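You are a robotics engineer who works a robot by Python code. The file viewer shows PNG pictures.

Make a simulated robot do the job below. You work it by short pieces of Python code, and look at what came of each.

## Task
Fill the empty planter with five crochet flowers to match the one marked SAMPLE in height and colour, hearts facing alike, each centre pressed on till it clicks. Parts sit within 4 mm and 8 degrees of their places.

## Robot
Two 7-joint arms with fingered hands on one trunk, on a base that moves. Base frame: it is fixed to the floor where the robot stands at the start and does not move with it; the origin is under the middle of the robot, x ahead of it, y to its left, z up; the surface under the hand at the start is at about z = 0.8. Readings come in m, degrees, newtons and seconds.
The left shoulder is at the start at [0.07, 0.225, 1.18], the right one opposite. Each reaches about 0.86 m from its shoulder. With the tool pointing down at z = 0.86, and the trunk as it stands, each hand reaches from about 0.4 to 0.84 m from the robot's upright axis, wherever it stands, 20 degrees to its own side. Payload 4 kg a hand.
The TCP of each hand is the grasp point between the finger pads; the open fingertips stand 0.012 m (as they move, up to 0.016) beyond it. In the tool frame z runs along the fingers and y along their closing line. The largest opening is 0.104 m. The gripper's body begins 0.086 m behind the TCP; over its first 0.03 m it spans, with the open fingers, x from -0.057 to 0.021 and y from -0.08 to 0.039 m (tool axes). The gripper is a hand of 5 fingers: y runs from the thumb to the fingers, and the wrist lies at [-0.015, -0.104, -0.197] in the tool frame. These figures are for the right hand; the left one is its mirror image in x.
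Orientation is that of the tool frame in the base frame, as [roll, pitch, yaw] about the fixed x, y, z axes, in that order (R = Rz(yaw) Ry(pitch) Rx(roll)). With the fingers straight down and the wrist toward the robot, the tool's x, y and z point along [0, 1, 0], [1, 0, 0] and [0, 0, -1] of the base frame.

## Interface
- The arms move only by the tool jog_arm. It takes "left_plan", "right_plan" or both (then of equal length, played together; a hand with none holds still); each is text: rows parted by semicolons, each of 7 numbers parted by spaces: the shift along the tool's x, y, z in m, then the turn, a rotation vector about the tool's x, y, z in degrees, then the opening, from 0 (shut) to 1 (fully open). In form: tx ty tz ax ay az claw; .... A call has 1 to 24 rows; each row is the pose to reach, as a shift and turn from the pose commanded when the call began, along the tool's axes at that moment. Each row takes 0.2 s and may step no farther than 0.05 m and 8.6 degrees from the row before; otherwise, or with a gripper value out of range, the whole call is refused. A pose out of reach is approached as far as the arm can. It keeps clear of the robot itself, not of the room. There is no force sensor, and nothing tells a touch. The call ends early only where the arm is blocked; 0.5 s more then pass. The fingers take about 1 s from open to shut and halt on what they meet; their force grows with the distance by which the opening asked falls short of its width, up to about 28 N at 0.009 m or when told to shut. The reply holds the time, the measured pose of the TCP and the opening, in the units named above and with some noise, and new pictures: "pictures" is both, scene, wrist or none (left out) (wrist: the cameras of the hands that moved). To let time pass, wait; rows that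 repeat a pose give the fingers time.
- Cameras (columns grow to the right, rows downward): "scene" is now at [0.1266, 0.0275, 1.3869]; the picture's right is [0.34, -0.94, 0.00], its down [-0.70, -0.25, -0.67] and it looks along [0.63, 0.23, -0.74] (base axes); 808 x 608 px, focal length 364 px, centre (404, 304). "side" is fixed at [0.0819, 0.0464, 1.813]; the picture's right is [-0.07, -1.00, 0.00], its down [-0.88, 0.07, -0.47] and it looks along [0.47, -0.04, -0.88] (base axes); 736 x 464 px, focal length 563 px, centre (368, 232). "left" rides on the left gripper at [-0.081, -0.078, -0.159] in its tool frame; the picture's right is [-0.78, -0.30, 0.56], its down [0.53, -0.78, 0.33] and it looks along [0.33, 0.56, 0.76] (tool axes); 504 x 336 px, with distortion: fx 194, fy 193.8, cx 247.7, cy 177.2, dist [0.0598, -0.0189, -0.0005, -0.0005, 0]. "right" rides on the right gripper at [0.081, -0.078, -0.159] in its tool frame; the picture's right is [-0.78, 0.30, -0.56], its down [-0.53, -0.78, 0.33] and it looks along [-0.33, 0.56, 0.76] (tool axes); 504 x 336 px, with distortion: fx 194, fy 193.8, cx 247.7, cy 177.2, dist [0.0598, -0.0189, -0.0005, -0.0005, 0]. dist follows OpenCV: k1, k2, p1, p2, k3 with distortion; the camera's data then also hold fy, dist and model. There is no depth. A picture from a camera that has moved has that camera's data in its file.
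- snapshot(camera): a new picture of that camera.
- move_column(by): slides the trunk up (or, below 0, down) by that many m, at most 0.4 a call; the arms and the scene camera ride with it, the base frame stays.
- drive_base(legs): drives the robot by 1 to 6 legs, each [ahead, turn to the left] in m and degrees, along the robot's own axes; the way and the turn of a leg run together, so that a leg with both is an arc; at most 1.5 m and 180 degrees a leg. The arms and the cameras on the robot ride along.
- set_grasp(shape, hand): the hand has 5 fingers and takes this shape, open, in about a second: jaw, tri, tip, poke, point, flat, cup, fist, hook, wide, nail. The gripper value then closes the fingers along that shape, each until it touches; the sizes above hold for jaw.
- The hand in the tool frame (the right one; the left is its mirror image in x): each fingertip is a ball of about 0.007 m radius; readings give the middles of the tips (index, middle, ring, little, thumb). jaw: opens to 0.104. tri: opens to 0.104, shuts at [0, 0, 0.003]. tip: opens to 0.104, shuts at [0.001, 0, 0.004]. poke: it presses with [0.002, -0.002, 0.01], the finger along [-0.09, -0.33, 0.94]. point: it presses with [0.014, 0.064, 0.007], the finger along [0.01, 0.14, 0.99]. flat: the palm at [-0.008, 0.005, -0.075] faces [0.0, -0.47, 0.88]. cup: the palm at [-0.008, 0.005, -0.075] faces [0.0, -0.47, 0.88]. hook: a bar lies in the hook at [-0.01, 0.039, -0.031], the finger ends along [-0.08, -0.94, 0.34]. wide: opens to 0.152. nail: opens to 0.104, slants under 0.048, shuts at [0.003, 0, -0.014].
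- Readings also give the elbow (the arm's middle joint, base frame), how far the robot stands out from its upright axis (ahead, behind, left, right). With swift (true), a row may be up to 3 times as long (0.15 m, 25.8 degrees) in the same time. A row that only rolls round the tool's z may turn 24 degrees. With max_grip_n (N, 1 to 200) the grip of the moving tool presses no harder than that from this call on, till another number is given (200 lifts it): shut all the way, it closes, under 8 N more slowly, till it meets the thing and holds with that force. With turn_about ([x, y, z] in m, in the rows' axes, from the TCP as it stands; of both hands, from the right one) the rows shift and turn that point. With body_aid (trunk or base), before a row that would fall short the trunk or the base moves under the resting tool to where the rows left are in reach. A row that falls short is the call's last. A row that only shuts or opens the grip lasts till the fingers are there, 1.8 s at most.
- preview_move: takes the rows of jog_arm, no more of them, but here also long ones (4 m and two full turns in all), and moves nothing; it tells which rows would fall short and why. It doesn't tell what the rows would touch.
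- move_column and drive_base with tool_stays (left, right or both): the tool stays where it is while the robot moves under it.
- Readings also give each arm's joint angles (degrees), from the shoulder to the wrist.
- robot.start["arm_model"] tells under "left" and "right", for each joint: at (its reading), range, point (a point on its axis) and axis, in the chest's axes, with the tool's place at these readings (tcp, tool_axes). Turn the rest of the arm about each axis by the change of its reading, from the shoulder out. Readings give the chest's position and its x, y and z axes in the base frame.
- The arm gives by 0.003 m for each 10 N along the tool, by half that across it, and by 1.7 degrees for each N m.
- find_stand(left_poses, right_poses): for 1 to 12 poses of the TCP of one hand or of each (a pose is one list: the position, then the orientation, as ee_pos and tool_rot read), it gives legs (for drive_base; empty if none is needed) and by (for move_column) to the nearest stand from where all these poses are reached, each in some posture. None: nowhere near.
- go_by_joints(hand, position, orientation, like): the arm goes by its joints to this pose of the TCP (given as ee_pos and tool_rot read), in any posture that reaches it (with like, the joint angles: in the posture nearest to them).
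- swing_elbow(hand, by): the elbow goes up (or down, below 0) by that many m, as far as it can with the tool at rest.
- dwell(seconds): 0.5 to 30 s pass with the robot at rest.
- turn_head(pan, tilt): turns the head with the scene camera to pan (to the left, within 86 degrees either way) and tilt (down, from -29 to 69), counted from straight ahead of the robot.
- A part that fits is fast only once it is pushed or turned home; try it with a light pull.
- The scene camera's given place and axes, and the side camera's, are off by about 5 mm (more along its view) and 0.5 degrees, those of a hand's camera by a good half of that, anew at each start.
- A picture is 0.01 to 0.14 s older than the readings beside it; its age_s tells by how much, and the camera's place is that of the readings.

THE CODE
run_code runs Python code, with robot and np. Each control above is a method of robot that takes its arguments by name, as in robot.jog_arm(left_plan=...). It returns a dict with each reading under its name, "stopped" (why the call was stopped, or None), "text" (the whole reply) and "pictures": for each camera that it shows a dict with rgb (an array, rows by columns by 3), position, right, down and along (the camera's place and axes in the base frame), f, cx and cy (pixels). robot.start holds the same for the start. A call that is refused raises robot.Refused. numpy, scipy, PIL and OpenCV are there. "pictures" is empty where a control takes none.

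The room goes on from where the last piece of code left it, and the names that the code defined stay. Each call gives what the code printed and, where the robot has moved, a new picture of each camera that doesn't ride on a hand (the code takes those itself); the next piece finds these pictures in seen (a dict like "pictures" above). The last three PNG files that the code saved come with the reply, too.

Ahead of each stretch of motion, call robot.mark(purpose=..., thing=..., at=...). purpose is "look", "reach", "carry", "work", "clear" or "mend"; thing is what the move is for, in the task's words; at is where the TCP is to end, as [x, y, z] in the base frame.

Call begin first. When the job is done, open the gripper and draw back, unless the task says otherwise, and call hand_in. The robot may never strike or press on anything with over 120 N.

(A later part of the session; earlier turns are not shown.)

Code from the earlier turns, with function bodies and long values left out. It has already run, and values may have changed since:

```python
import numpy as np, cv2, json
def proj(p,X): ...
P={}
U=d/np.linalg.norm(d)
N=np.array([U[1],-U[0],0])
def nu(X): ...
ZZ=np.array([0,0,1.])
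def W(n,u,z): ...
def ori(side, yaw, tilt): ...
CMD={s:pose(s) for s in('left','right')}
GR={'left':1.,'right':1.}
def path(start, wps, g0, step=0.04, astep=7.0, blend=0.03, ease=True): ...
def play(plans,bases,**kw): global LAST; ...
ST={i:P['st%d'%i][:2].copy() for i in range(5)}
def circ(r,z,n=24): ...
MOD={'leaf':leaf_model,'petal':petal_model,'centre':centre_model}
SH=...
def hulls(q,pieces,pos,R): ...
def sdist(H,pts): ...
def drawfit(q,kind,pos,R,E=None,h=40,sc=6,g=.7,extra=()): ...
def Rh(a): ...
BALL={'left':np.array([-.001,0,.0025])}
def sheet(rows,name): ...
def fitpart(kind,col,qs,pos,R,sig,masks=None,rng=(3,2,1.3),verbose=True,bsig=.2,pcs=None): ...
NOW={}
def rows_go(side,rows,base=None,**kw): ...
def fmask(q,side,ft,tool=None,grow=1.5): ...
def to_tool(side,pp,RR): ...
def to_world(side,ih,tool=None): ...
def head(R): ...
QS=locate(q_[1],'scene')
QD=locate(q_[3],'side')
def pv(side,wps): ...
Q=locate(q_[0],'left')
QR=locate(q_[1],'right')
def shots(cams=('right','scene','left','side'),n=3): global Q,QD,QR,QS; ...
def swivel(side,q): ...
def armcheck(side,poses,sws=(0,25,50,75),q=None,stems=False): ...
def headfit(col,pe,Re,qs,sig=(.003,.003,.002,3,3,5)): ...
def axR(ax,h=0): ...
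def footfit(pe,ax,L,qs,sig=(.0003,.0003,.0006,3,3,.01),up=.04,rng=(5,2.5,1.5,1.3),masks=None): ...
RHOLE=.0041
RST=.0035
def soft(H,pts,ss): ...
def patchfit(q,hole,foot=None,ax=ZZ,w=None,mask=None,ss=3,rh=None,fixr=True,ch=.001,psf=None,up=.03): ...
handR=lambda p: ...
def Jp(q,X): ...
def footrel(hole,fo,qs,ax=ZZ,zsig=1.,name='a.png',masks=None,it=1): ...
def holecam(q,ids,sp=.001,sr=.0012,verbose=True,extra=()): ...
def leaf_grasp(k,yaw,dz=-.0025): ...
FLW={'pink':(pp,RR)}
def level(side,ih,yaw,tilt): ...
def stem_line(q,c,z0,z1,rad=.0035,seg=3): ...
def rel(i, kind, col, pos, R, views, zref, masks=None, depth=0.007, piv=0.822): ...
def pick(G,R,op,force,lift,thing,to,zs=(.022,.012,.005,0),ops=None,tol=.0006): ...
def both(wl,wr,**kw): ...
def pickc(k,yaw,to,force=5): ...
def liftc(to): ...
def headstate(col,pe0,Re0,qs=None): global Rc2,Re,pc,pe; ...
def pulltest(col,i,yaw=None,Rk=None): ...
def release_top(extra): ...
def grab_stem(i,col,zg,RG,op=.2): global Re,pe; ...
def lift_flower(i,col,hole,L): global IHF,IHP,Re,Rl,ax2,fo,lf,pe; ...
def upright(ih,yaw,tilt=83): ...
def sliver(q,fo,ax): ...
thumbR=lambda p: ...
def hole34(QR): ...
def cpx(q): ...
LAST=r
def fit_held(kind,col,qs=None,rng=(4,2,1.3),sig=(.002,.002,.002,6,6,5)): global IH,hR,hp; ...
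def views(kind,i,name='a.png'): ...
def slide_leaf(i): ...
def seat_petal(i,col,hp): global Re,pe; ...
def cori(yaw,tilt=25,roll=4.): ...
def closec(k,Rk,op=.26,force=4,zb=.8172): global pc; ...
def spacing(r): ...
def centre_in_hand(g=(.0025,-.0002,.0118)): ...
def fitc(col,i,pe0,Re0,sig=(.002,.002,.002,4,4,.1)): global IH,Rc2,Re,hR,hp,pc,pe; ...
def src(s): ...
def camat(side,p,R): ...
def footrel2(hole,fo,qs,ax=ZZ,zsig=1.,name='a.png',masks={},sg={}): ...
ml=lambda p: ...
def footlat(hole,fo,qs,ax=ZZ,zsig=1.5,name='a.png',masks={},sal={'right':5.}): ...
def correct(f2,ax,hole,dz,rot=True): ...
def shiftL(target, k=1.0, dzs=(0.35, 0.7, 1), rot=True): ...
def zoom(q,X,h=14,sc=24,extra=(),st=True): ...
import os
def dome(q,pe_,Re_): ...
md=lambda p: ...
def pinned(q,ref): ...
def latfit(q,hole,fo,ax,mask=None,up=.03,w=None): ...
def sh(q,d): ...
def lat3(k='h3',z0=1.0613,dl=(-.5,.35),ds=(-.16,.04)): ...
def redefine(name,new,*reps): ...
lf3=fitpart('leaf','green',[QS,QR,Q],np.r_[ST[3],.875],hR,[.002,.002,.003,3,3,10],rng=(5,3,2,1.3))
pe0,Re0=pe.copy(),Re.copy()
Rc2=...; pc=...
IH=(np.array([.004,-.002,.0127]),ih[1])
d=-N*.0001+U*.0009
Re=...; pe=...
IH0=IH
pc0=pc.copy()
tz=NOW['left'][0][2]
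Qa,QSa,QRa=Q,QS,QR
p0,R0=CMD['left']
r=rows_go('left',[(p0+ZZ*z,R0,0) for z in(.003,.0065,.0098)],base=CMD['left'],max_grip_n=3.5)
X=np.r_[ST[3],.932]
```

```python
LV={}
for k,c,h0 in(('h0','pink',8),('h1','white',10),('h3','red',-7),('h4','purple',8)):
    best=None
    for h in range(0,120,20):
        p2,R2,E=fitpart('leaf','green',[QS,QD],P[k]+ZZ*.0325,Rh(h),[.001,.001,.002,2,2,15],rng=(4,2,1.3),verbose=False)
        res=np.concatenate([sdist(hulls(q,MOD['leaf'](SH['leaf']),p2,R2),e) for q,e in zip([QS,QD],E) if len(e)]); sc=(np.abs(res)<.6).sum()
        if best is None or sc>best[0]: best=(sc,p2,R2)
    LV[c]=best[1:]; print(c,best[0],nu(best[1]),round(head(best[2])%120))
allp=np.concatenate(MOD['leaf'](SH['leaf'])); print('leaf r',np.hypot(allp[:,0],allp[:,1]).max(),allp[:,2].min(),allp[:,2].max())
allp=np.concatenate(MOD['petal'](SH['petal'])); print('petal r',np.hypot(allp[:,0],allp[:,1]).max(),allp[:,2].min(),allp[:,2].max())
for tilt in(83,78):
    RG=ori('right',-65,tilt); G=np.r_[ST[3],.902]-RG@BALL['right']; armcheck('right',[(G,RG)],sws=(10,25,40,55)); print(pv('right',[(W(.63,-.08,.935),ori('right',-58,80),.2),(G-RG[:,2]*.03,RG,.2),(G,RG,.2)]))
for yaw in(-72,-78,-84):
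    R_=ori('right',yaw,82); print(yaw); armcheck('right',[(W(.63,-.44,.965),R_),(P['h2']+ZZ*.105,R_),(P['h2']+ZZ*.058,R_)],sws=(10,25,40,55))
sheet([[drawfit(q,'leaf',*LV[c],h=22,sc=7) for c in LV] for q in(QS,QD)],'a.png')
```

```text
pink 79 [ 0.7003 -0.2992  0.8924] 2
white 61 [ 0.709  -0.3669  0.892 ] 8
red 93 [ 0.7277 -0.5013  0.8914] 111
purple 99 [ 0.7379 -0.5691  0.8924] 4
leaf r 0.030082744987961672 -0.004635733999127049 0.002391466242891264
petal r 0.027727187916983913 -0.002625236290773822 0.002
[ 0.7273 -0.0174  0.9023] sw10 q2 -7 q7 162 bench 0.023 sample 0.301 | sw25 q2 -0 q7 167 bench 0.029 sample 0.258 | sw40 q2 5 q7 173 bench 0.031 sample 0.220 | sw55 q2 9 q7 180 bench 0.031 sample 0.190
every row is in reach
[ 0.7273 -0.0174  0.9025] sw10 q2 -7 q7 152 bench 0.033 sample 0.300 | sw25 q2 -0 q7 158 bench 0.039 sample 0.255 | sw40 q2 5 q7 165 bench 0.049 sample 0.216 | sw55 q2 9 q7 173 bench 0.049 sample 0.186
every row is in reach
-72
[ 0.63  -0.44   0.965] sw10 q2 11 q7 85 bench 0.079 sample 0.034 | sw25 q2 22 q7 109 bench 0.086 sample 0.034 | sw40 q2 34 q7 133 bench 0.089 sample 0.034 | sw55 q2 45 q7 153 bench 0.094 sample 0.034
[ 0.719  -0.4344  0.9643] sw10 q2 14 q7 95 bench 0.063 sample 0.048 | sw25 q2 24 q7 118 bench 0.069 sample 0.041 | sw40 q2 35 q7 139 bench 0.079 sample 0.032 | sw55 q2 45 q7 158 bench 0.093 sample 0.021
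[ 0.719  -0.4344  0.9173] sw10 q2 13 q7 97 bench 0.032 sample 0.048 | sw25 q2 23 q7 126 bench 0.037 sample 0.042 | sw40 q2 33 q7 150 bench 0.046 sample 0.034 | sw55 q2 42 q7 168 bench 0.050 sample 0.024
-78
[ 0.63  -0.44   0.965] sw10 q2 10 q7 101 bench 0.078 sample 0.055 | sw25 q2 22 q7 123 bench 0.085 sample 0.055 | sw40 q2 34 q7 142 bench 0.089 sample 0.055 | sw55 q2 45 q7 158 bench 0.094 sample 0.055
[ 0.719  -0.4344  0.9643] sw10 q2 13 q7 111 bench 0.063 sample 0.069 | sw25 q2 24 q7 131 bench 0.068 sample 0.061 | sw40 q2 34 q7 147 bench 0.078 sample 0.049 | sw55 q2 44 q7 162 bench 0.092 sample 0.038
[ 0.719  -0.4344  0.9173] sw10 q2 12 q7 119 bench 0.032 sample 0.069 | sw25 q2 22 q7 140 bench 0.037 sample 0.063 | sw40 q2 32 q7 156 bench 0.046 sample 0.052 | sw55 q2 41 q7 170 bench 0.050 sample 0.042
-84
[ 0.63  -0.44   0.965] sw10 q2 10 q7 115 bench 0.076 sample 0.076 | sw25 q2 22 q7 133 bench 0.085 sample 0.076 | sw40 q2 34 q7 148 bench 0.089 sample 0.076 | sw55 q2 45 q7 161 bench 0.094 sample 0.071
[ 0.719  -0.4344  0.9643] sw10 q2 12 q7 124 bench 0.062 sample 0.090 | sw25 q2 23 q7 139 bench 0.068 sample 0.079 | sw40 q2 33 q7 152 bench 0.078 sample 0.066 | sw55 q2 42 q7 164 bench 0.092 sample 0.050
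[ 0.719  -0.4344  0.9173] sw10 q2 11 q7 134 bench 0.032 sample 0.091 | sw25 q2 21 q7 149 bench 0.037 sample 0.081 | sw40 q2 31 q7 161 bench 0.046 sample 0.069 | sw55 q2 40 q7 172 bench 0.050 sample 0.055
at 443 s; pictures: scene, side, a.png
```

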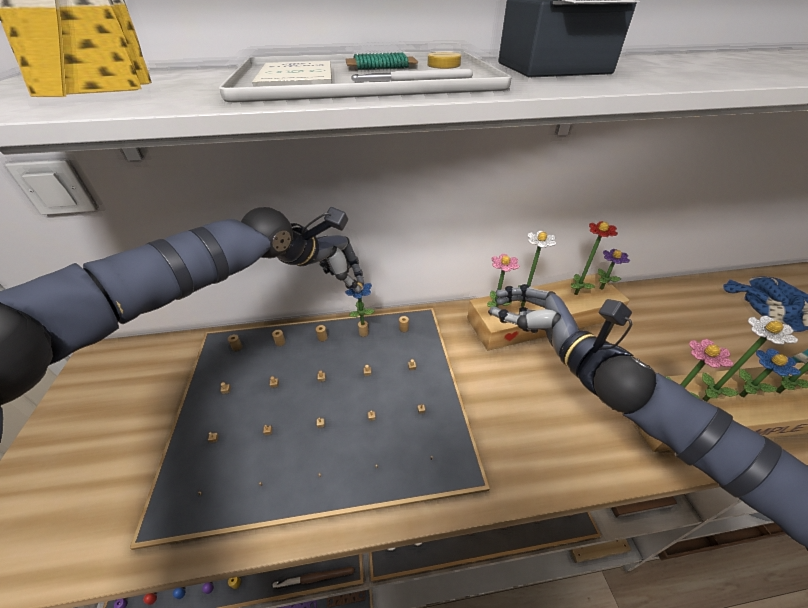

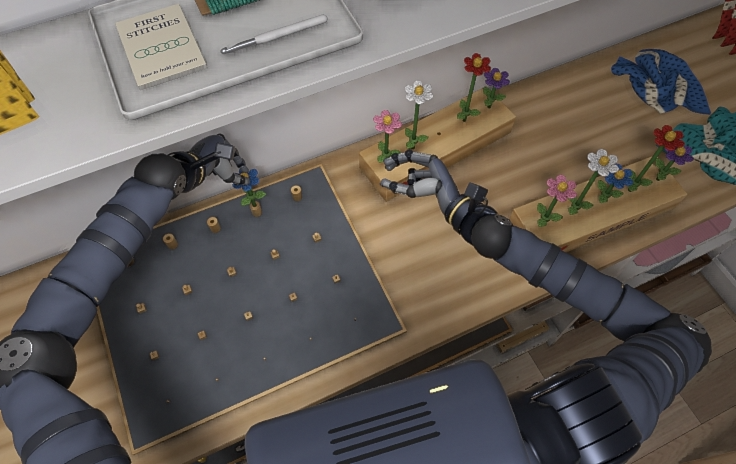

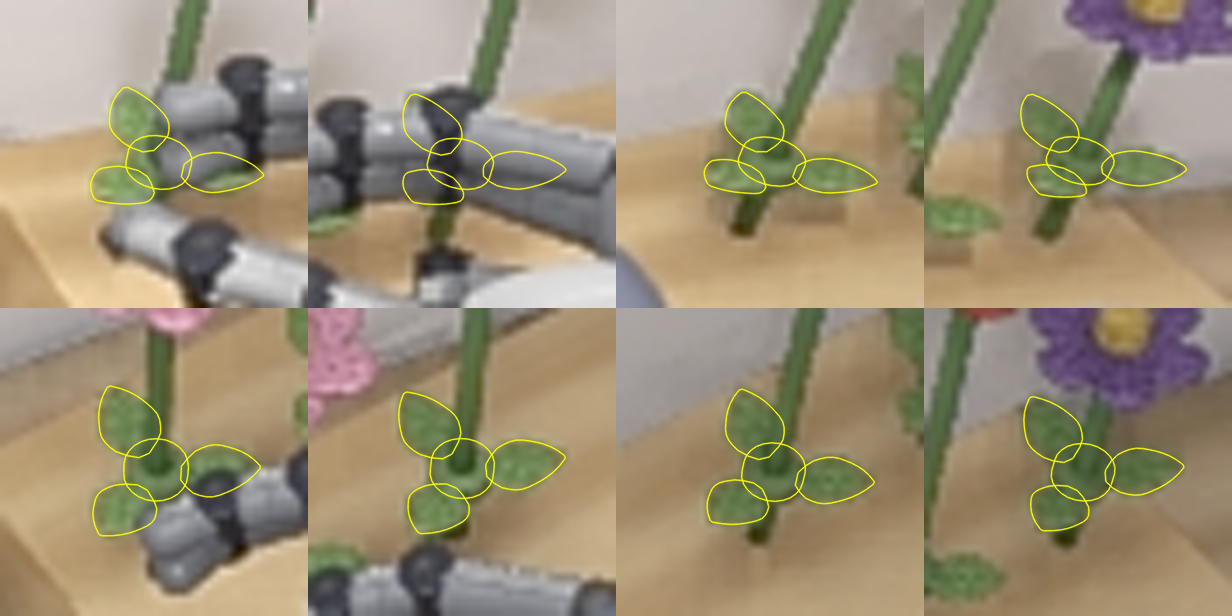

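```python
def occl(q,X):
    # least pixel distance (in mm at the target) from X's picture to the other flowers
    uv=proj(q,X); d=1e9
    for c,k in(('pink','h0'),('white','h1')):
        for kind,(pp_,RR_) in(('leaf',LV[c]),('petal',FLW[c])):
            d=min(d,sdist(hulls(q,MOD[kind](SH[kind]),pp_,RR_),uv).min())
        d=min(d,sdist(hulls(q,[np.r_[circ(.0035,0),circ(.0035,FLW[c][0][2]-.8593)]],P[k],np.eye(3)),uv).min())
    return d
X=np.array([P['h2']+ZZ*z for z in(0,.006,.012,.02)]); out=[]
for yaw in(-15,-25):
  for n_ in(.60,.62,.64,.66):
    for u_ in(-.16,-.12,-.08,-.04):
      for z_ in(.87,.90,.93,.96,.99,1.02):
        q=camat('left',W(n_,u_,z_),ori('left',yaw,25)); uv=proj(q,P['h2']); 
        if not(20<uv[0]<484 and 25<uv[1]<310): continue
        J=Jp(q,P['h2']); a=J[:,2]/np.linalg.norm(J[:,2]); g=(np.array([-a[1],a[0]])@J)[:2]; dd=nu(q['position']-P['h2'])
        o=occl(q,X)/np.linalg.norm(g); out.append((round(o,1),round(np.degrees(np.arctan2(dd[1],dd[0]))),round(np.linalg.norm(g),2),yaw,n_,u_,z_,uv.round()))
good=[o for o in out if o[0]>9]; good.sort(key=lambda o:-o[2]*np.sin(np.radians(145-o[1])))
for o in good[:14]: print(o)
```

```text
(np.float64(9.8), 116, np.float64(0.54), -15, 0.66, -0.16, 1.02, array([356., 145.]))
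(np.float64(9.6), 119, np.float64(0.52), -15, 0.64, -0.16, 1.02, array([348., 139.]))
(np.float64(9.4), 122, np.float64(0.5), -15, 0.62, -0.16, 1.02, array([340., 134.]))
(np.float64(10.1), 125, np.float64(0.48), -15, 0.6, -0.16, 1.02, array([333., 129.]))
at 443 s; pictures: none, as the robot has not moved
```

```python
def cand(yaw,n_,u_,z_):
    q=camat('left',W(n_,u_,z_),ori('left',yaw,25)); uv=proj(q,P['h2']); J=Jp(q,P['h2']); a=J[:,2]/np.linalg.norm(J[:,2]); g=(np.array([-a[1],a[0]])@J)[:2]; dd=nu(q['position']-P['h2'])
    return ([round(float(occl(q,x[None])/np.linalg.norm(g)),1) for x in X],round(np.degrees(np.arctan2(dd[1],dd[0]))),round(np.degrees(np.arctan2(dd[2],np.hypot(dd[0],dd[1])))),round(float(np.linalg.norm(g)),2),yaw,n_,u_,z_,uv.round())
for a in[(-15,.62,-.05,.87),(-15,.62,-.10,.87),(-15,.62,-.16,.87),(-15,.58,-.16,.87),(-15,.62,-.16,.93),(-15,.62,-.16,.98),(-15,.66,-.16,.98),(-15,.66,-.16,1.02),(-5,.66,-.16,1.02),(0,.66,-.18,1.02),(0,.68,-.18,1.02),(0,.70,-.18,1.03),(-15,.66,-.12,1.03)]: print(cand(*a))
```

```text
Traceback (most recent call last):
  File "code227", line 4, in <module>
    for a in[(-15,.62,-.05,.87),(-15,.62,-.10,.87),(-15,.62,-.16,.87),(-15,.58,-.16,.87),(-15,.62,-.16,.93),(-15,.62,-.16,.98),(-15,.66,-.16,.98),(-15,.66,-.16,1.02),(-5,.66,-.16,1.02),(0,.66,-.18,1.02),(0,.68,-.18,1.02),(0,.70,-.18,1.03),(-15,.66,-.12,1.03)]: print(cand(*a))
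                                                                                                                                                                                                                                                                           ~~~~^^^^
  File "code227", line 3, in cand
    return ([round(float(occl(q,x[None])/np.linalg.norm(g)),1) for x in X],round(np.degrees(np.arctan2(dd[1],dd[0]))),round(np.degrees(np.arctan2(dd[2],np.hypot(dd[0],dd[1])))),round(float(np.linalg.norm(g)),2),yaw,n_,u_,z_,uv.round())
                         ~~~~^^^^^^^^^^^
  File "code226", line 6, in occl
    d=min(d,sdist(hulls(q,MOD[kind](SH[kind]),pp_,RR_),uv).min())
            ~~~~~^^^^^^^^^^^^^^^^^^^^^^^^^^^^^^^^^^^^^^^^^
  File "code27", line 32, in sdist
    def sdist(H,pts): return np.min([(((pts[:,None]-h[None])*n[None]).sum(2)).max(1) for h,e,n,L in H],0)
                                        ~~~~~~~~~~~^~~~~~~~
ValueError: operands could not be broadcast together with shapes (2,1) (1,26,2)
at 443 s; pictures: none, as the robot has not moved
```

```python
def cand(yaw,n_,u_,z_):
    q=camat('left',W(n_,u_,z_),ori('left',yaw,25)); uv=proj(q,P['h2']); J=Jp(q,P['h2']); a=J[:,2]/np.linalg.norm(J[:,2]); g=(np.array([-a[1],a[0]])@J)[:2]; dd=nu(q['position']-P['h2'])
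    return ([round(float(occl(q,np.array([x,x]))/np.linalg.norm(g)),1) for x in X],round(np.degrees(np.arctan2(dd[1],dd[0]))),round(np.degrees(np.arctan2(dd[2],np.hypot(dd[0],dd[1])))),round(float(np.linalg.norm(g)),2),yaw,n_,u_,z_,uv.round())
for a in[(-15,.62,-.05,.87),(-15,.62,-.10,.87),(-15,.62,-.16,.87),(-15,.58,-.16,.87),(-15,.62,-.16,.93),(-15,.62,-.16,.98),(-15,.66,-.16,.98),(-15,.66,-.16,1.02),(-5,.66,-.16,1.02),(0,.66,-.18,1.02),(0,.68,-.18,1.02),(0,.70,-.18,1.03),(-15,.66,-.12,1.03)]: print(cand(*a))
```

```text
([4.4, -0.1, -3.4, 4.0], 114, 24, 0.7, -15, 0.62, -0.05, 0.87, array([415.,  31.]))
([3.8, 0.6, -1.1, 7.0], 117, 26, 0.71, -15, 0.62, -0.1, 0.87, array([392.,  46.]))
([5.3, 3.5, 4.8, 12.6], 122, 29, 0.71, -15, 0.62, -0.16, 0.87, array([363.,  64.]))
([11.0, 8.8, 7.5, 14.3], 127, 28, 0.65, -15, 0.58, -0.16, 0.87, array([342.,  55.]))
([3.2, 6.5, 11.2, 18.0], 122, 37, 0.61, -15, 0.62, -0.16, 0.93, array([352.,  98.]))
([6.7, 10.7, 15.2, 21.4], 122, 42, 0.54, -15, 0.62, -0.16, 0.98, array([345., 120.]))
([6.2, 10.5, 14.9, 21.0], 116, 43, 0.59, -15, 0.66, -0.16, 0.98, array([362., 130.]))
([9.8, 13.7, 17.8, 22.6], 116, 47, 0.54, -15, 0.66, -0.16, 1.02, array([356., 145.]))
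([11.1, 14.9, 18.9, 24.4], 117, 48, 0.6, -5, 0.66, -0.16, 1.02, array([379., 157.]))
([13.4, 17.0, 20.7, 25.9], 120, 50, 0.62, 0, 0.66, -0.18, 1.02, array([381., 169.]))
([13.9, 17.3, 20.9, 24.0], 116, 51, 0.65, 0, 0.68, -0.18, 1.02, array([389., 177.]))
([15.0, 17.9, 18.2, 18.5], 112, 53, 0.67, 0, 0.7, -0.18, 1.03, array([395., 189.]))
([7.5, 11.6, 15.7, 18.0], 113, 45, 0.53, -15, 0.66, -0.12, 1.03, array([369., 138.]))
at 443 s; pictures: none, as the robot has not moved
```

```python
PARK=(W(.63,.14,.965),ori('left',-8,25),.3)
p0,Rk=CMD['left']; p1=p0-ZZ*.0042
rl=path((p1,Rk),[(p1+ZZ*.024,Rk,.3),(p1+ZZ*.025+U*.055-N*.02,Rk,.3),PARK],.3,.035,7.,.015)
RG=ori('right',-65,80.5); G=np.r_[ST[3],.9015]-RG@BALL['right']; PRE=G-RG[:,2]*.045
rr=path(NOW['right'],[(W(.622,-.085,.93),ori('right',-60,80),.22),(PRE,RG,.2)],GR['right'],.026,4.5,.035)
print(len(rl),len(rr),nu(PRE))
robot.mark(purpose='clear',thing='blue flower',at=PARK[0].tolist())
r=play({'left':[(p1,Rk,0),(p1,Rk,.3)]},{'left':CMD['left']})
robot.mark(purpose='reach',thing='stem of the blue flower',at=G.tolist())
r=play({'left':rl,'right':rr},{'left':CMD['left'],'right':NOW['right']})
shots(n=3); q_=np.array(LAST['right_joint angles']); print('swivel',swivel('right',q_)); armcheck('right',[(G,RG)],sws=(swivel('right',q_),))
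pe,Re=headfit('blue',np.r_[ST[3],.93],Re,[Q,QS,QR])
pr_,Rr_,_=fitpart('petal','blue',[QR],pe,Re,[.001,.001,.002,2,2,3]); print('blue',dome(QR,pr_,Rr_))
sheet([[Q['rgb'],QR['rgb']],[drawfit(Q,'petal',pe,Re,h=50,sc=5),drawfit(QR,'petal',pe,Re,h=50,sc=5)]],'a.png')
```

```text
8 12 [ 0.687  -0.0361  0.9094]
left nuz [ 0.7311 -0.0152  0.946 ] yaw -14.9  err vs cmd mm [-0.7 -0.4 -1.1] deg 0.14 gap 0.0307 q [84.8, 19.4, -93.5, 63.5, 86.7, -38.1, 38.5] elbow [0.4188 0.3062 1.1513] t 445.2 rows 2
left nuz [0.6297 0.1395 0.9665] yaw -8.4  err vs cmd mm [-0.3 -0.5  1.5] deg 0.36 gap 0.0307 q [87.8, 52.3, -95.4, 99.8, 76.3, -40.5, 53.9] elbow [0.3196 0.4661 1.1721] t 448.0 rows 12
right nuz [ 0.6857 -0.0351  0.9093] yaw -64.9  err vs cmd mm [-1.3  1.  -0.1] deg 0.24 gap 0.0213 q [19.2, -1.3, -37.7, 86.8, -59.7, -54.3, 152.6] elbow [ 0.2217 -0.2119  0.8781] t 448.0 rows 12
right true [ 0.6869 -0.0351  0.91  ] minus cmd [-0.2  1.   0.7] deg 0.23 d [-1.  -0.5  0.6]
left true [0.6289 0.1404 0.9654] minus cmd [-1.1  0.4  0.4] deg 0.36 d [-0.2  1.5  0.3]
swivel 12.462351606490238
[ 0.7273 -0.0174  0.9019] sw12 q2 -6 q7 158 bench 0.028 sample 0.293
petal nuz [ 0.7298 -0.0174  0.9302] head -8.6 axis [-0.01  -0.006  1.   ] n [92, 61, 95] rms 0.23 sd [0.19 0.09 0.12 0.26 0.31 0.34] bias [-0.11 -0.04  0.02]
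petal nuz [ 0.7304 -0.0175  0.9299] head -8.8 axis [-0.013 -0.007  1.   ] n [96] rms 0.21 sd [0.77 0.36 0.38 0.32 0.39 0.52] bias [0.04]
blue (np.float64(1.76), 22)
at 448 s; pictures: scene, side, a.png
```

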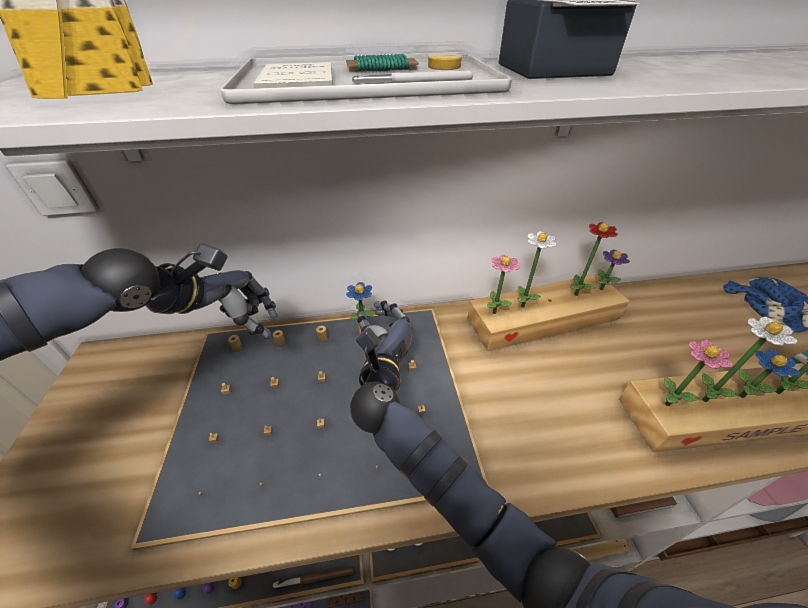

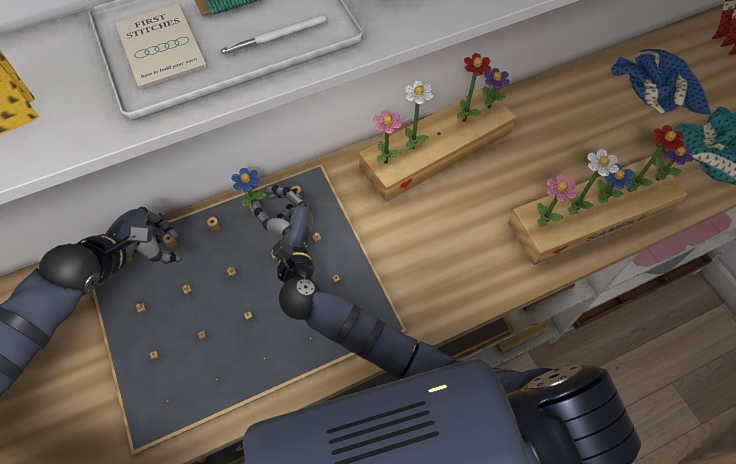

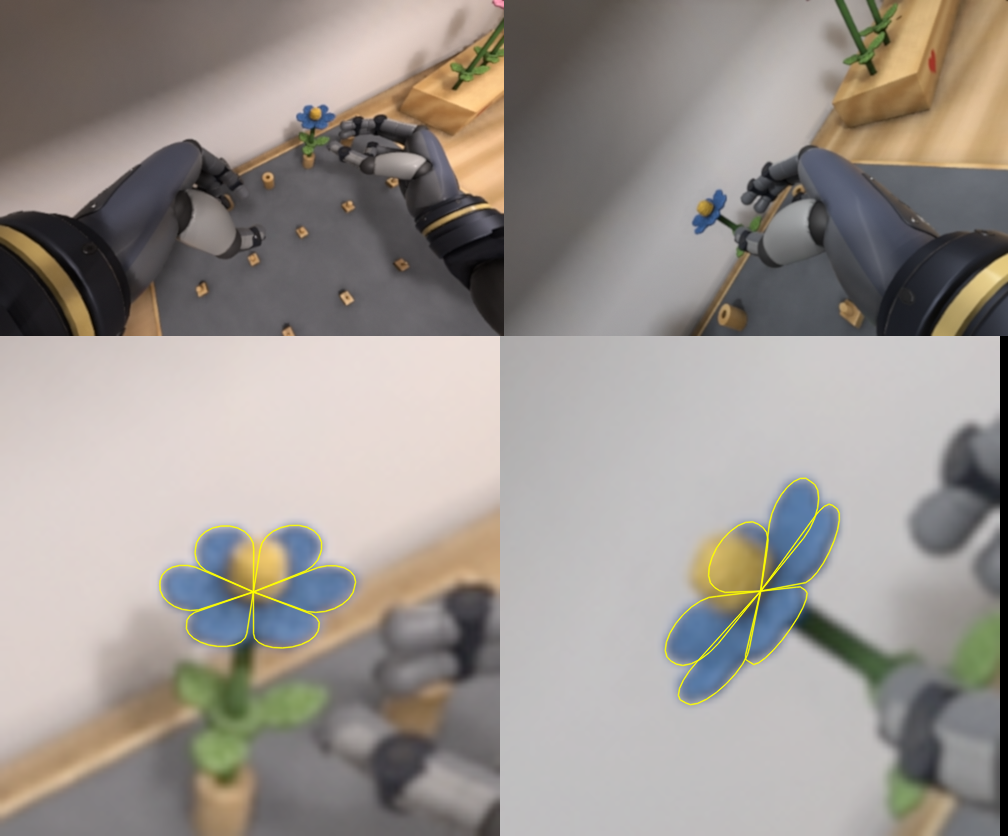

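```python
r=grab_stem(3,'blue',.9015,RG)
```

```text
right nuz [ 0.7248 -0.0153  0.9023] yaw -64.7  err vs cmd mm [-2.4  2.4  0.4] deg 0.34 gap 0.0208 q [29.0, -1.1, -44.2, 74.5, -57.0, -56.4, 161.2] elbow [ 0.2676 -0.2091  0.903 ] t 449.4 rows 4
right true [ 0.7262 -0.017   0.9026] minus cmd [-1.   0.7  0.6] deg 0.32 d [ 0.1 -1.7  1.4]
left true [0.6289 0.1401 0.9651] minus cmd [-1.1  0.1  0.1] deg 0.36 d [-0.1  1.2  0.4]
petal nuz [ 0.7292 -0.0173  0.9312] head -8.2 axis [-0.003 -0.002  1.   ] n [93, 59, 113] rms 0.29 sd [0.2  0.08 0.13 0.23 0.28 0.33] bias [-0.11 -0.04  0.02]
off in tool mm [-0.58  0.76  0.38]
right nuz [ 0.7262 -0.0178  0.9   ] yaw -64.8  err vs cmd mm [-1.6  0.5 -1.9] deg 0.40 gap 0.0011 q [29.1, -1.1, -44.1, 74.4, -56.9, -56.2, 161.1] elbow [ 0.2689 -0.2124  0.9034] t 451.1 rows 2
right true [ 0.7281 -0.0181  0.9012] minus cmd [ 0.4  0.2 -0.7] deg 0.39 d [-1.5 -1.1  1.2]
left true [0.6288 0.1401 0.9658] minus cmd [-1.2  0.1  0.8] deg 0.35 d [-0.1  1.  -0.2]
petal nuz [ 0.7297 -0.0162  0.9305] head -7.6 axis [-0.015  0.014  1.   ] n [93, 60, 114] rms 0.26 sd [0.19 0.08 0.13 0.24 0.27 0.31] bias [-0.16 -0.12 -0.1 ]
stem in tool [ 0.0007 -0.0008  0.0021] [[0.0089, 0.007, 0.0051], [-0.0091, 0.0081, 0.004], [-0.026, -0.0071, -0.0601], [-0.0374, -0.0078, -0.065], [0.0001, -0.0113, 0.0044]]
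at 451 s; pictures: scene, side, a.png
```

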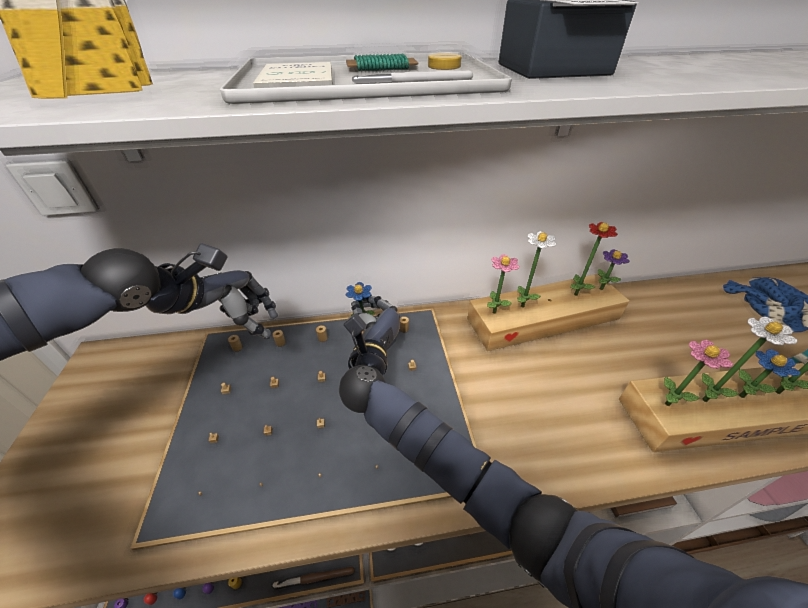

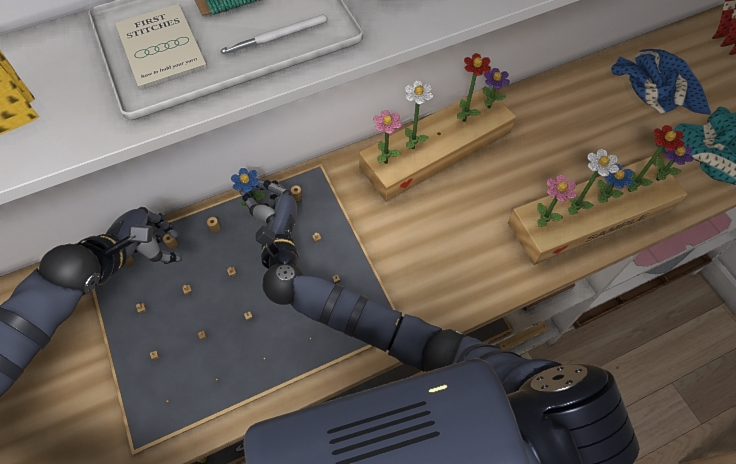

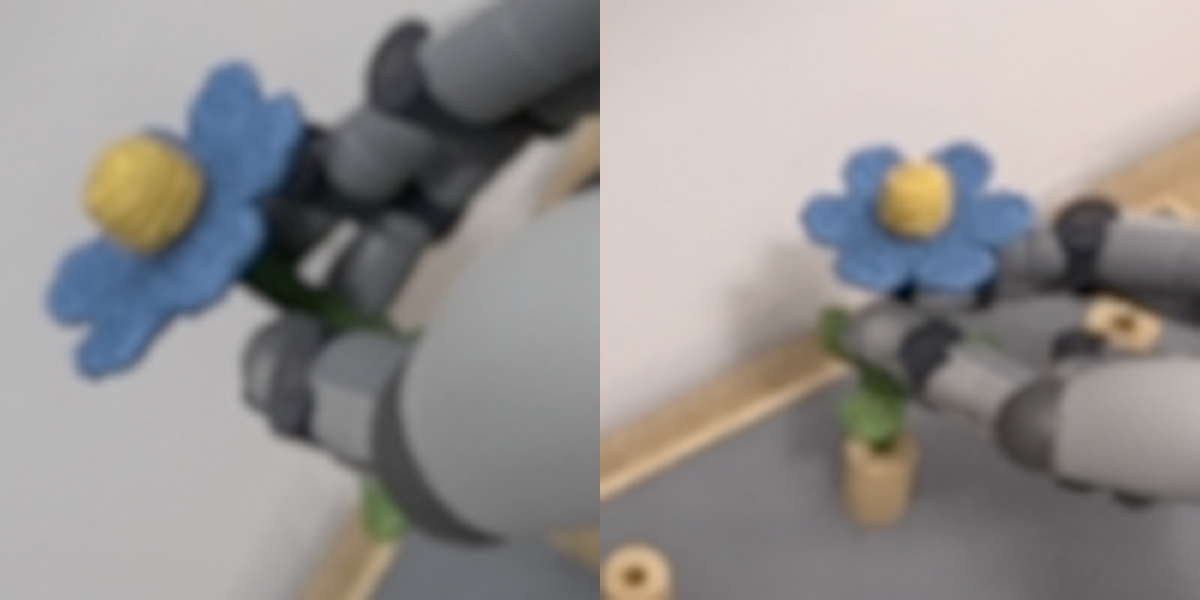

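```python
foot=np.r_[ST[3],.812]; ax=(pe-foot)/np.linalg.norm(pe-foot); p0,Rk=CMD['right']
robot.mark(purpose='carry',thing='blue flower',at=(P['h2']+ZZ*.058).tolist())
T1=p0+ax*.032; T2=T1+ZZ*.027-N*.004
r=rows_go('right',[(p0+ax*.005,Rk,0),(p0+ax*.017,Rk,0),(T1,Rk,0),(T1+ZZ*.017-N*.001,Rk,0),(T2,Rk,0)],base=CMD['right'])
shots(n=6); pe,Re=headfit('blue',pe+(T2-p0),Re,[Q,QS,QR],sig=(.004,.004,.002,4,4,5))
print('petal in tool',to_tool('right',pe,Re)[0], r['right_fingertips'])
fo,ax2,E=footfit(pe,ZZ,.1222,[Q],rng=(6,4,2.5,1.5,1.3),up=.035)
cc=[fo+circ(.00365,0)@axR(ax2).T,np.array([fo,pe])]
sheet([[drawfit(q,None,fo,Re,h=h,sc=s,extra=cc) for q,h,s in((QR,24,8),(Q,24,8),(QS,16,12),(QD,16,12))]],'a.png')
```

```text
right nuz [ 0.7218 -0.017   0.9606] yaw -65.2  err vs cmd mm [-1.9  1.  -0.3] deg 0.23 gap 0.0022 q [30.1, -1.7, -41.5, 83.1, -51.9, -60.2, 150.3] elbow [ 0.2767 -0.2112  0.9082] t 452.5 rows 5
right true [ 0.7235 -0.0183  0.9615] minus cmd [-0.2 -0.3  0.6] deg 0.24 d [-0.7 -1.7  1.3]
left true [0.6288 0.1403 0.9657] minus cmd [-1.2  0.3  0.7] deg 0.36 d [-0.2  1.  -0. ]
petal nuz [ 0.7232 -0.0173  0.9898] head 4.9 axis [-0.084  0.007  0.996] n [109, 62, 127] rms 0.31 sd [0.17 0.06 0.1  0.21 0.23 0.24] bias [-0.06 -0.12  0.08]
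petal in tool [ 0.0279 -0.0011 -0.0044] [[0.0092, 0.0062, 0.005], [-0.0091, 0.0081, 0.004], [-0.0247, -0.0059, -0.0614], [-0.0373, -0.0067, -0.066], [-0.0008, -0.0115, 0.0037]]
Traceback (most recent call last):
  File "code77", line 8, in footfit
    p2,R2,E=fitpart(None,'green',qs,pe,axR(ax),list(sig),masks=[mk(q,masks[i] if masks else None) for i,q in enumerate(qs)],rng=rng,pcs=pcs,verbose=False)
            ~~~~~~~^^^^^^^^^^^^^^^^^^^^^^^^^^^^^^^^^^^^^^^^^^^^^^^^^^^^^^^^^^^^^^^^^^^^^^^^^^^^^^^^^^^^^^^^^^^^^^^^^^^^^^^^^^^^^^^^^^^^^^^^^^^^^^^^^^^^^^^
  File "code34", line 46, in fitpart
    x,C,res=irls(f,sg,x,c=1.2 if rg<2.5 else 3)
            ~~~~^^^^^^^^^^^^^^^^^^^^^^^^^^^^^^^
  File "code34", line 4, in irls
    r0=fd(x); J=numjac(fd,x,h); w=1/(1+(r0/c)**2); A=J.T@(J*w[:,None])+np.diag(1/prior**2)
  File "code34", line 45, in f
    def f(x): return np.concatenate([(sdist(hulls(q,pieces,*ps(x)),e)-x[6+i])/.5 for i,(q,e) in enumerate(zip(qs,E)) if len(e)])
                     ~~~~~~~~~~~~~~^^^^^^^^^^^^^^^^^^^^^^^^^^^^^^^^^^^^^^^^^^^^^^^^^^^^^^^^^^^^^^^^^^^^^^^^^^^^^^^^^^^^^^^^^^^^^
ValueError: need at least one array to concatenate
at 453 s; pictures: scene, side
```

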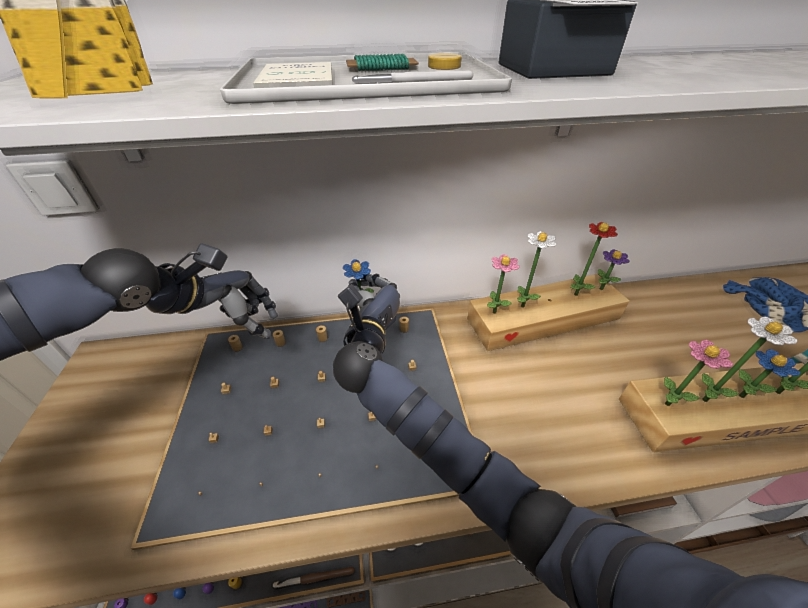

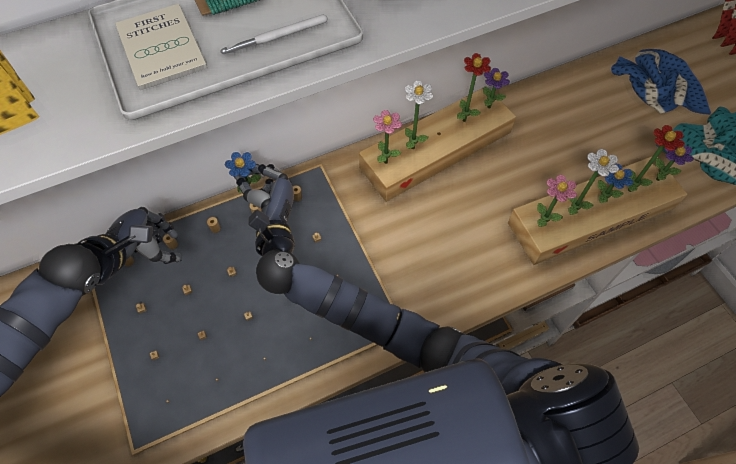

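```python
ax=Re[:,2]+N*.01; ax/=np.linalg.norm(ax); fo=pe-ax*.1222
try: fo,ax2,E=footfit(pe,ax,.1222,[Q],rng=(6,4,2.5,1.5,1.3),up=.035,sig=(.0003,.0003,.0006,1,1,.01))
except Exception as e: print(e); ax2=ax
cc=[fo+circ(.00365,0)@axR(ax2).T,np.array([fo,pe])]
print('grip point in tool',to_tool('right',pe-ax2*.029,Re)[0])
sheet([[drawfit(q,None,fo,Re,h=h,sc=s,extra=cc) for q,h,s in((QR,24,8),(Q,24,8),(QS,16,12),(QD,16,12))],[drawfit(q,None,pe-ax2*.029,Re,h=h,sc=s) for q,h,s in((QR,45,6),(Q,45,6),(QD,30,9))]],'a.png')
```

```text
foot [ 0.7325 -0.017   0.8679] axis [-0.0759 -0.0017  0.9971] top shift [-0.    0.02 -0.04] n [29]
grip point in tool [-0.0003 -0.0002  0.0023]
at 453 s; pictures: a.png
```

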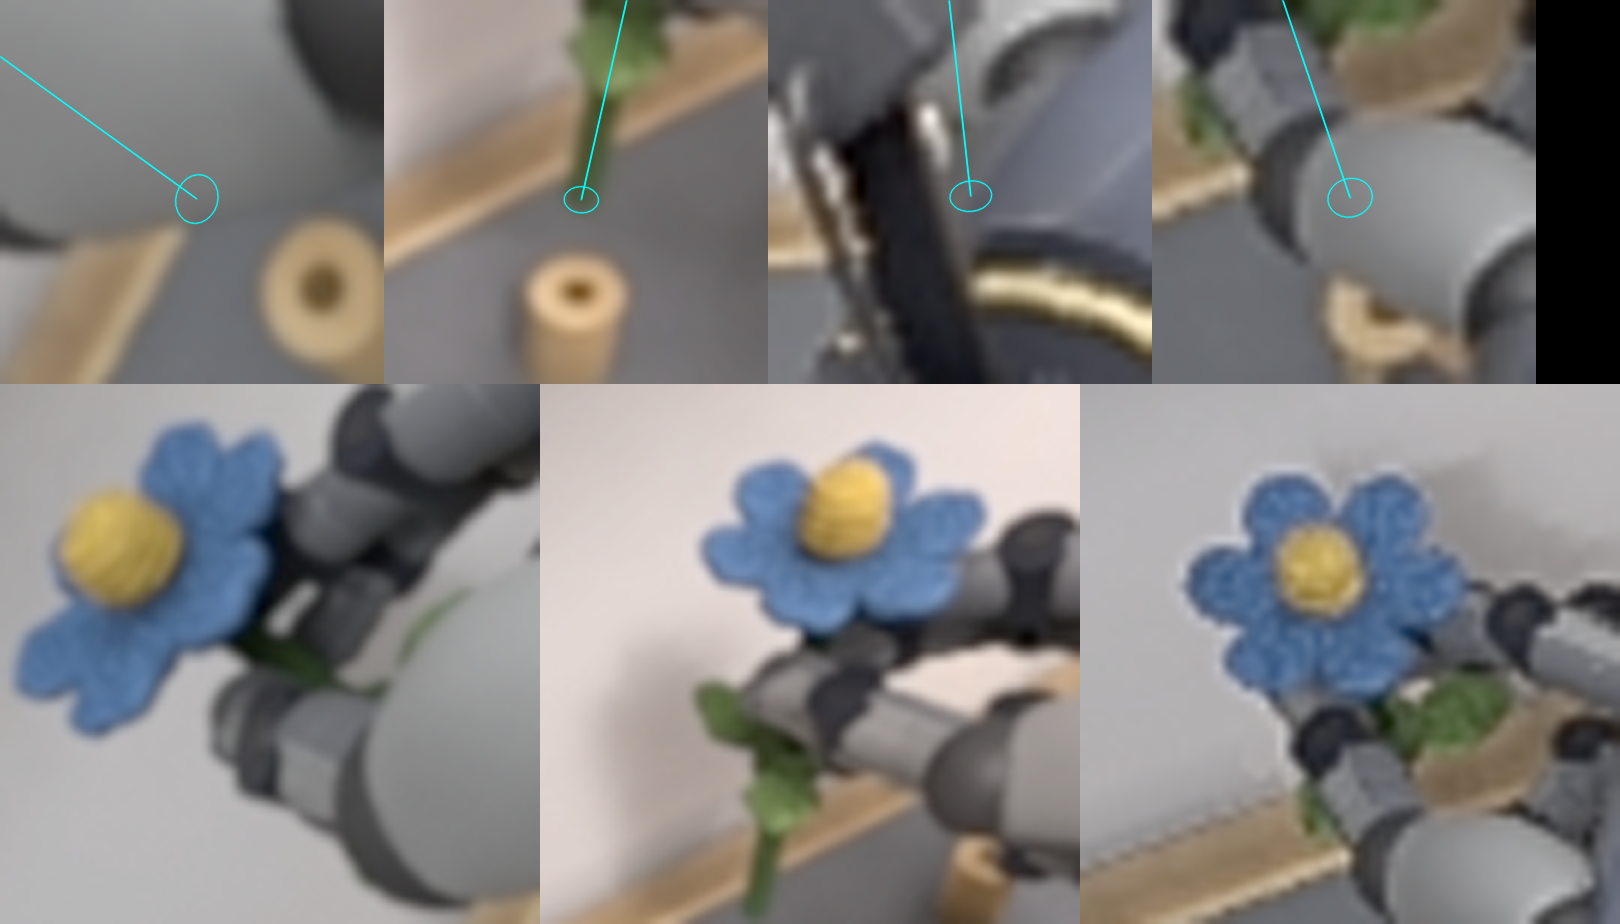

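```python
IHF=to_tool('right',fo,axR(ax2)); IHP=to_tool('right',pe,Re); c0=cpx(QR)
RP=upright(IHF,-78); HOV=P['h2']+ZZ*.012-RP@IHF[0]; print(nu(HOV)); zc=HOV[2]+.003
wr=[(W(.625,-.075,zc),upright(IHF,-67),0),(W(.617,-.33,zc),upright(IHF,-76),0),(W(.63,-.438,zc),RP,0),(HOV,RP,0)]; print(pv('right',wr+[(HOV-ZZ*.047,RP,0)]))
armcheck('right',[(w[0],w[1]) for w in wr[2:]]+[(HOV-ZZ*.047,RP)],sws=(15,30,45))
LP=(W(.69,-.17,1.022),ori('left',0,25),.3); print(pv('left',[LP]))
robot.mark(purpose='carry',thing='blue flower',at=(HOV-ZZ*.047).tolist())
rr=path(NOW['right'],wr,0,.028,5.,.04)
rl=path(NOW['left'],[LP],GR['left'],.03,7.,.04)
rl=[(NOW['left'][0],NOW['left'][1],GR['left'])]*(len(rr)-len(rl))+rl
print(len(rr),[float(round(nu(a[0]-b[0])[1],2)) for a,b in zip(rl,rr)])
r=play({'left':rl,'right':rr},{'left':NOW['left'],'right':NOW['right']})
shots(n=8); print('swivel',swivel('right',np.array(LAST['right_joint angles'])),r['right_fingertips'],'centre px',cpx(QR)-c0)
fo,Rf=to_world('right',IHF); pe,Re=to_world('right',IHP); print(nu(fo-P['h2'])*1000)
pe,Re=headfit('blue',pe,Re,[Q,QS,QR,QD]); print(to_tool('right',pe,Re)[0],IHP[0])
cc=[P['h2']+circ(RHOLE,0),fo+circ(RST,0)]
sheet([[Q['rgb'],QR['rgb']],[drawfit(q,None,fo,Re,h=h,sc=s,extra=cc) for q,h,s in((Q,16,12),(QS,16,12),(QR,24,8),(QD,16,12))]],'a.png')
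```

```text
[ 0.7169 -0.4351  0.9653]
every row is in reach
[ 0.63   -0.438   0.9683] sw15 q2 15 q7 103 bench 0.091 sample 0.057 | sw30 q2 27 q7 121 bench 0.105 sample 0.057 | sw45 q2 39 q7 138 bench 0.113 sample 0.057
[ 0.7169 -0.4351  0.9653] sw15 q2 17 q7 110 bench 0.074 sample 0.066 | sw30 q2 28 q7 127 bench 0.087 sample 0.055 | sw45 q2 38 q7 142 bench 0.099 sample 0.043
[ 0.7169 -0.4351  0.9183] sw15 q2 16 q7 115 bench 0.048 sample 0.066 | sw30 q2 26 q7 133 bench 0.055 sample 0.058 | sw45 q2 36 q7 149 bench 0.065 sample 0.046
every row is in reach
22 [0.17, 0.18, 0.19, 0.21, 0.23, 0.25, 0.28, 0.31, 0.34, 0.35, 0.35, 0.35, 0.35, 0.35, 0.35, 0.35, 0.35, 0.34, 0.32, 0.29, 0.27, 0.27]
left nuz [ 0.6923 -0.171   1.0203] yaw 0.4  err vs cmd mm [ 2.3 -1.  -1.7] deg 0.37 gap 0.0307 q [93.0, -0.7, -93.0, 62.4, 65.5, -54.2, 81.8] elbow [0.4288 0.1906 1.1998] t 457.5 rows 22
right nuz [ 0.7188 -0.4337  0.9622] yaw -77.7  err vs cmd mm [ 1.9  1.4 -3.2] deg 0.51 gap 0.0022 q [20.5, 39.0, -15.6, 92.6, -16.8, -45.4, 142.7] elbow [ 0.2055 -0.4345  0.9487] t 457.5 rows 22
no landmarks
right true [ 0.7188 -0.4337  0.9622] minus cmd [ 1.9  1.4 -3.2] deg 0.51 d [0. 0. 0.]
left true [ 0.6916 -0.171   1.02  ] minus cmd [ 1.6 -1.  -2. ] deg 0.38 d [ 0.2  0.7 -0.2]
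swivel 46.03733204082533 [[0.01, 0.0063, 0.0044], [-0.0091, 0.0081, 0.004], [-0.0247, -0.0059, -0.0614], [-0.0373, -0.0067, -0.066], [0.0001, -0.0112, 0.0028]] centre px [ 2.1805 -1.403 ]
[1.9237 1.8555 8.8494]
petal nuz [ 0.7198 -0.4358  0.9905] head -6.3 axis [-0.026  0.007  1.   ] n [95, 47, 98, 62] rms 0.51 sd [0.16 0.08 0.12 0.24 0.28 0.28] bias [ 0.07 -0.08  0.65 -0.04]
[ 0.0277  0.0014 -0.006 ] [ 0.0279 -0.0011 -0.0044]
at 457 s; pictures: scene, side, a.png
```

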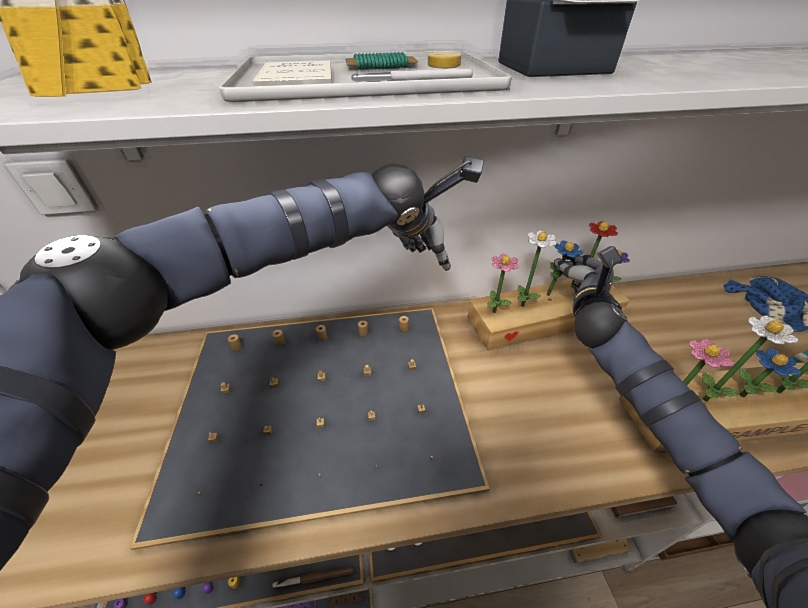

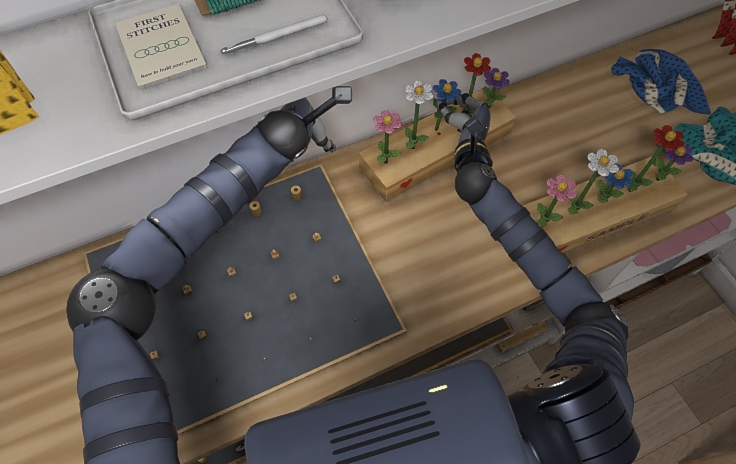

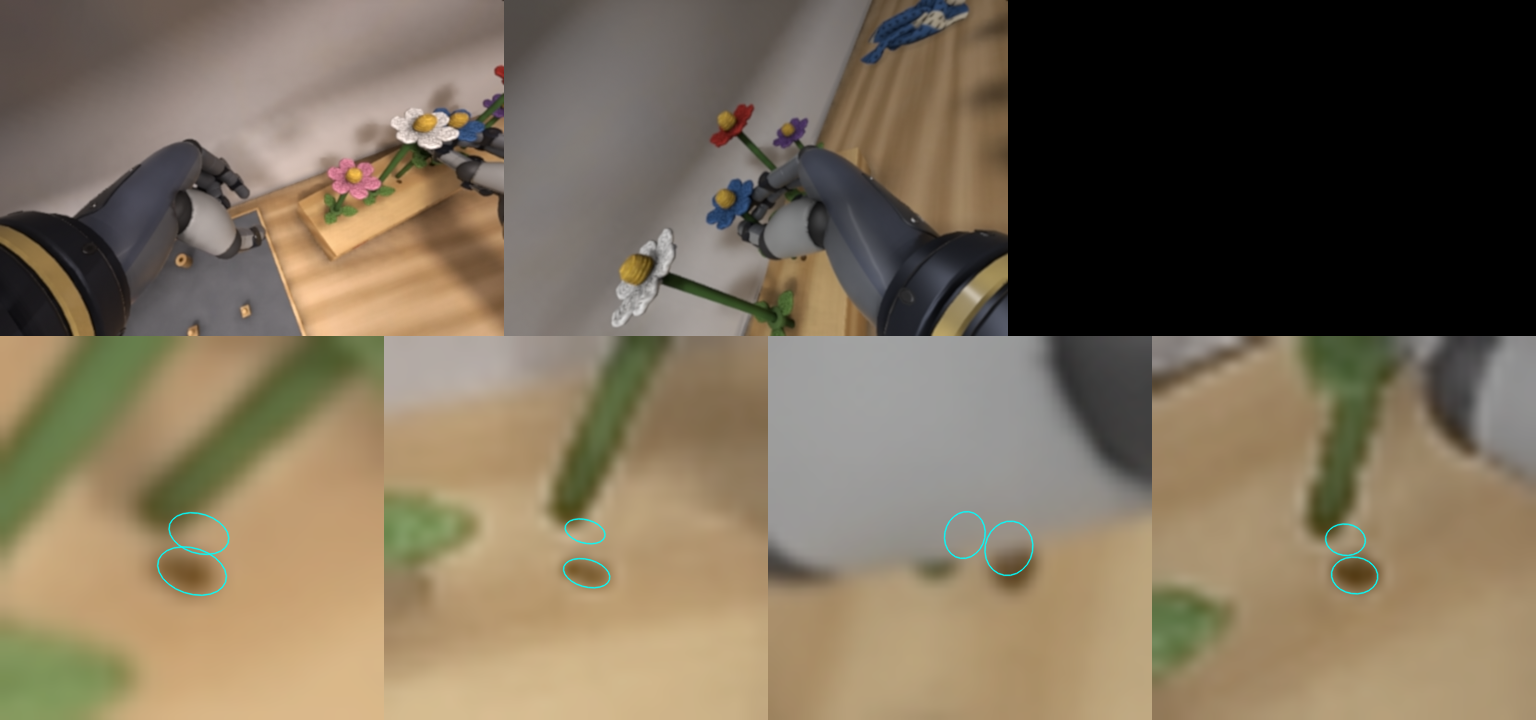

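```python
pe,Re=headfit('blue',pe,Re,[Q,QS,QD])
f1=fo+N*.004+U*.001
hl=proj(Q,P['h2']); ml=lambda p:(p[:,0]-hl[0])*.8+(p[:,1]-hl[1])*.6<-10.5
for it in range(2):
    ax=(pe-f1)/np.linalg.norm(pe-f1); f1=footlat(P['h2'],f1,[Q,QS,QD],ax,zsig=.7,masks={'left':ml},sal={'left':.6,'scene':.5,'side':.5})
f2=f1; ax=(pe-f2)/np.linalg.norm(pe-f2); print(nu(ax),np.linalg.norm(pe-f2),nu(Re[:,2]))
HPX={}
for q in(Q,QS,QD):
    x,im,e=patchfit(q,P['h2'],f2,ax,mask=ml if q['cam']=='left' else None); HPX[q['cam']]=x[:2]
print(HPX,'grip point in tool',to_tool('right',pe-ax*.029,Re)[0],'axis in tool',NOW['right'][1].T@ax)
```

```text
petal nuz [ 0.7201 -0.4368  0.9908] head -5.6 axis [-0.03  -0.051  0.998] n [97, 54, 66] rms 0.34 sd [0.26 0.21 0.26 0.36 0.38 0.39] bias [ 0.11 -0.03 -0.06]
left [-0.65  0.1  -1.56  0.14] e 6.8 lateral dir [-0.91 -0.42] mm -0.97 along px -0.63
scene [-0.05 -0.11 -0.48 -0.19] e 5.2 lateral dir [-0.59 -0.81] mm -0.90 along px -0.07
side [ 0.09 -0.2  -0.51  0.04] e 4.6 lateral dir [-0.58 -0.82] mm -1.17 along px -0.33
foot - hole mm [6.48 3.78 8.68] sd [0.44 0.45 0.59] res [ 0.3  0.2 -0.6 -0.1  0.3  0.5 -0.2]
left [-0.66  0.11 -0.81  0.15] e 6.8 lateral dir [-0.91 -0.42] mm -0.13 along px -0.13
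scene [-0.04 -0.11  0.02 -0.13] e 5.5 lateral dir [-0.59 -0.81] mm 0.12 along px 0.05
side [ 0.09 -0.2  -0.01  0.05] e 4.6 lateral dir [-0.57 -0.82] mm -0.13 along px -0.26
foot - hole mm [6.56 3.77 8.54] sd [0.45 0.45 0.59] res [ 0.2  0.1 -0.5 -0.2  0.3  0.5 -0.2]
[-0.0436 -0.0501  0.9978] 0.1232970766743459 [-0.0302 -0.0507  0.9983]
{'left': array([-0.657,  0.112]), 'scene': array([-0.0432, -0.1069]), 'side': array([ 0.0874, -0.1982])} grip point in tool [0.0003 0.0022 0.0022] axis in tool [ 0.9593  0.0061 -0.2822]
at 457 s; pictures: a.png
```

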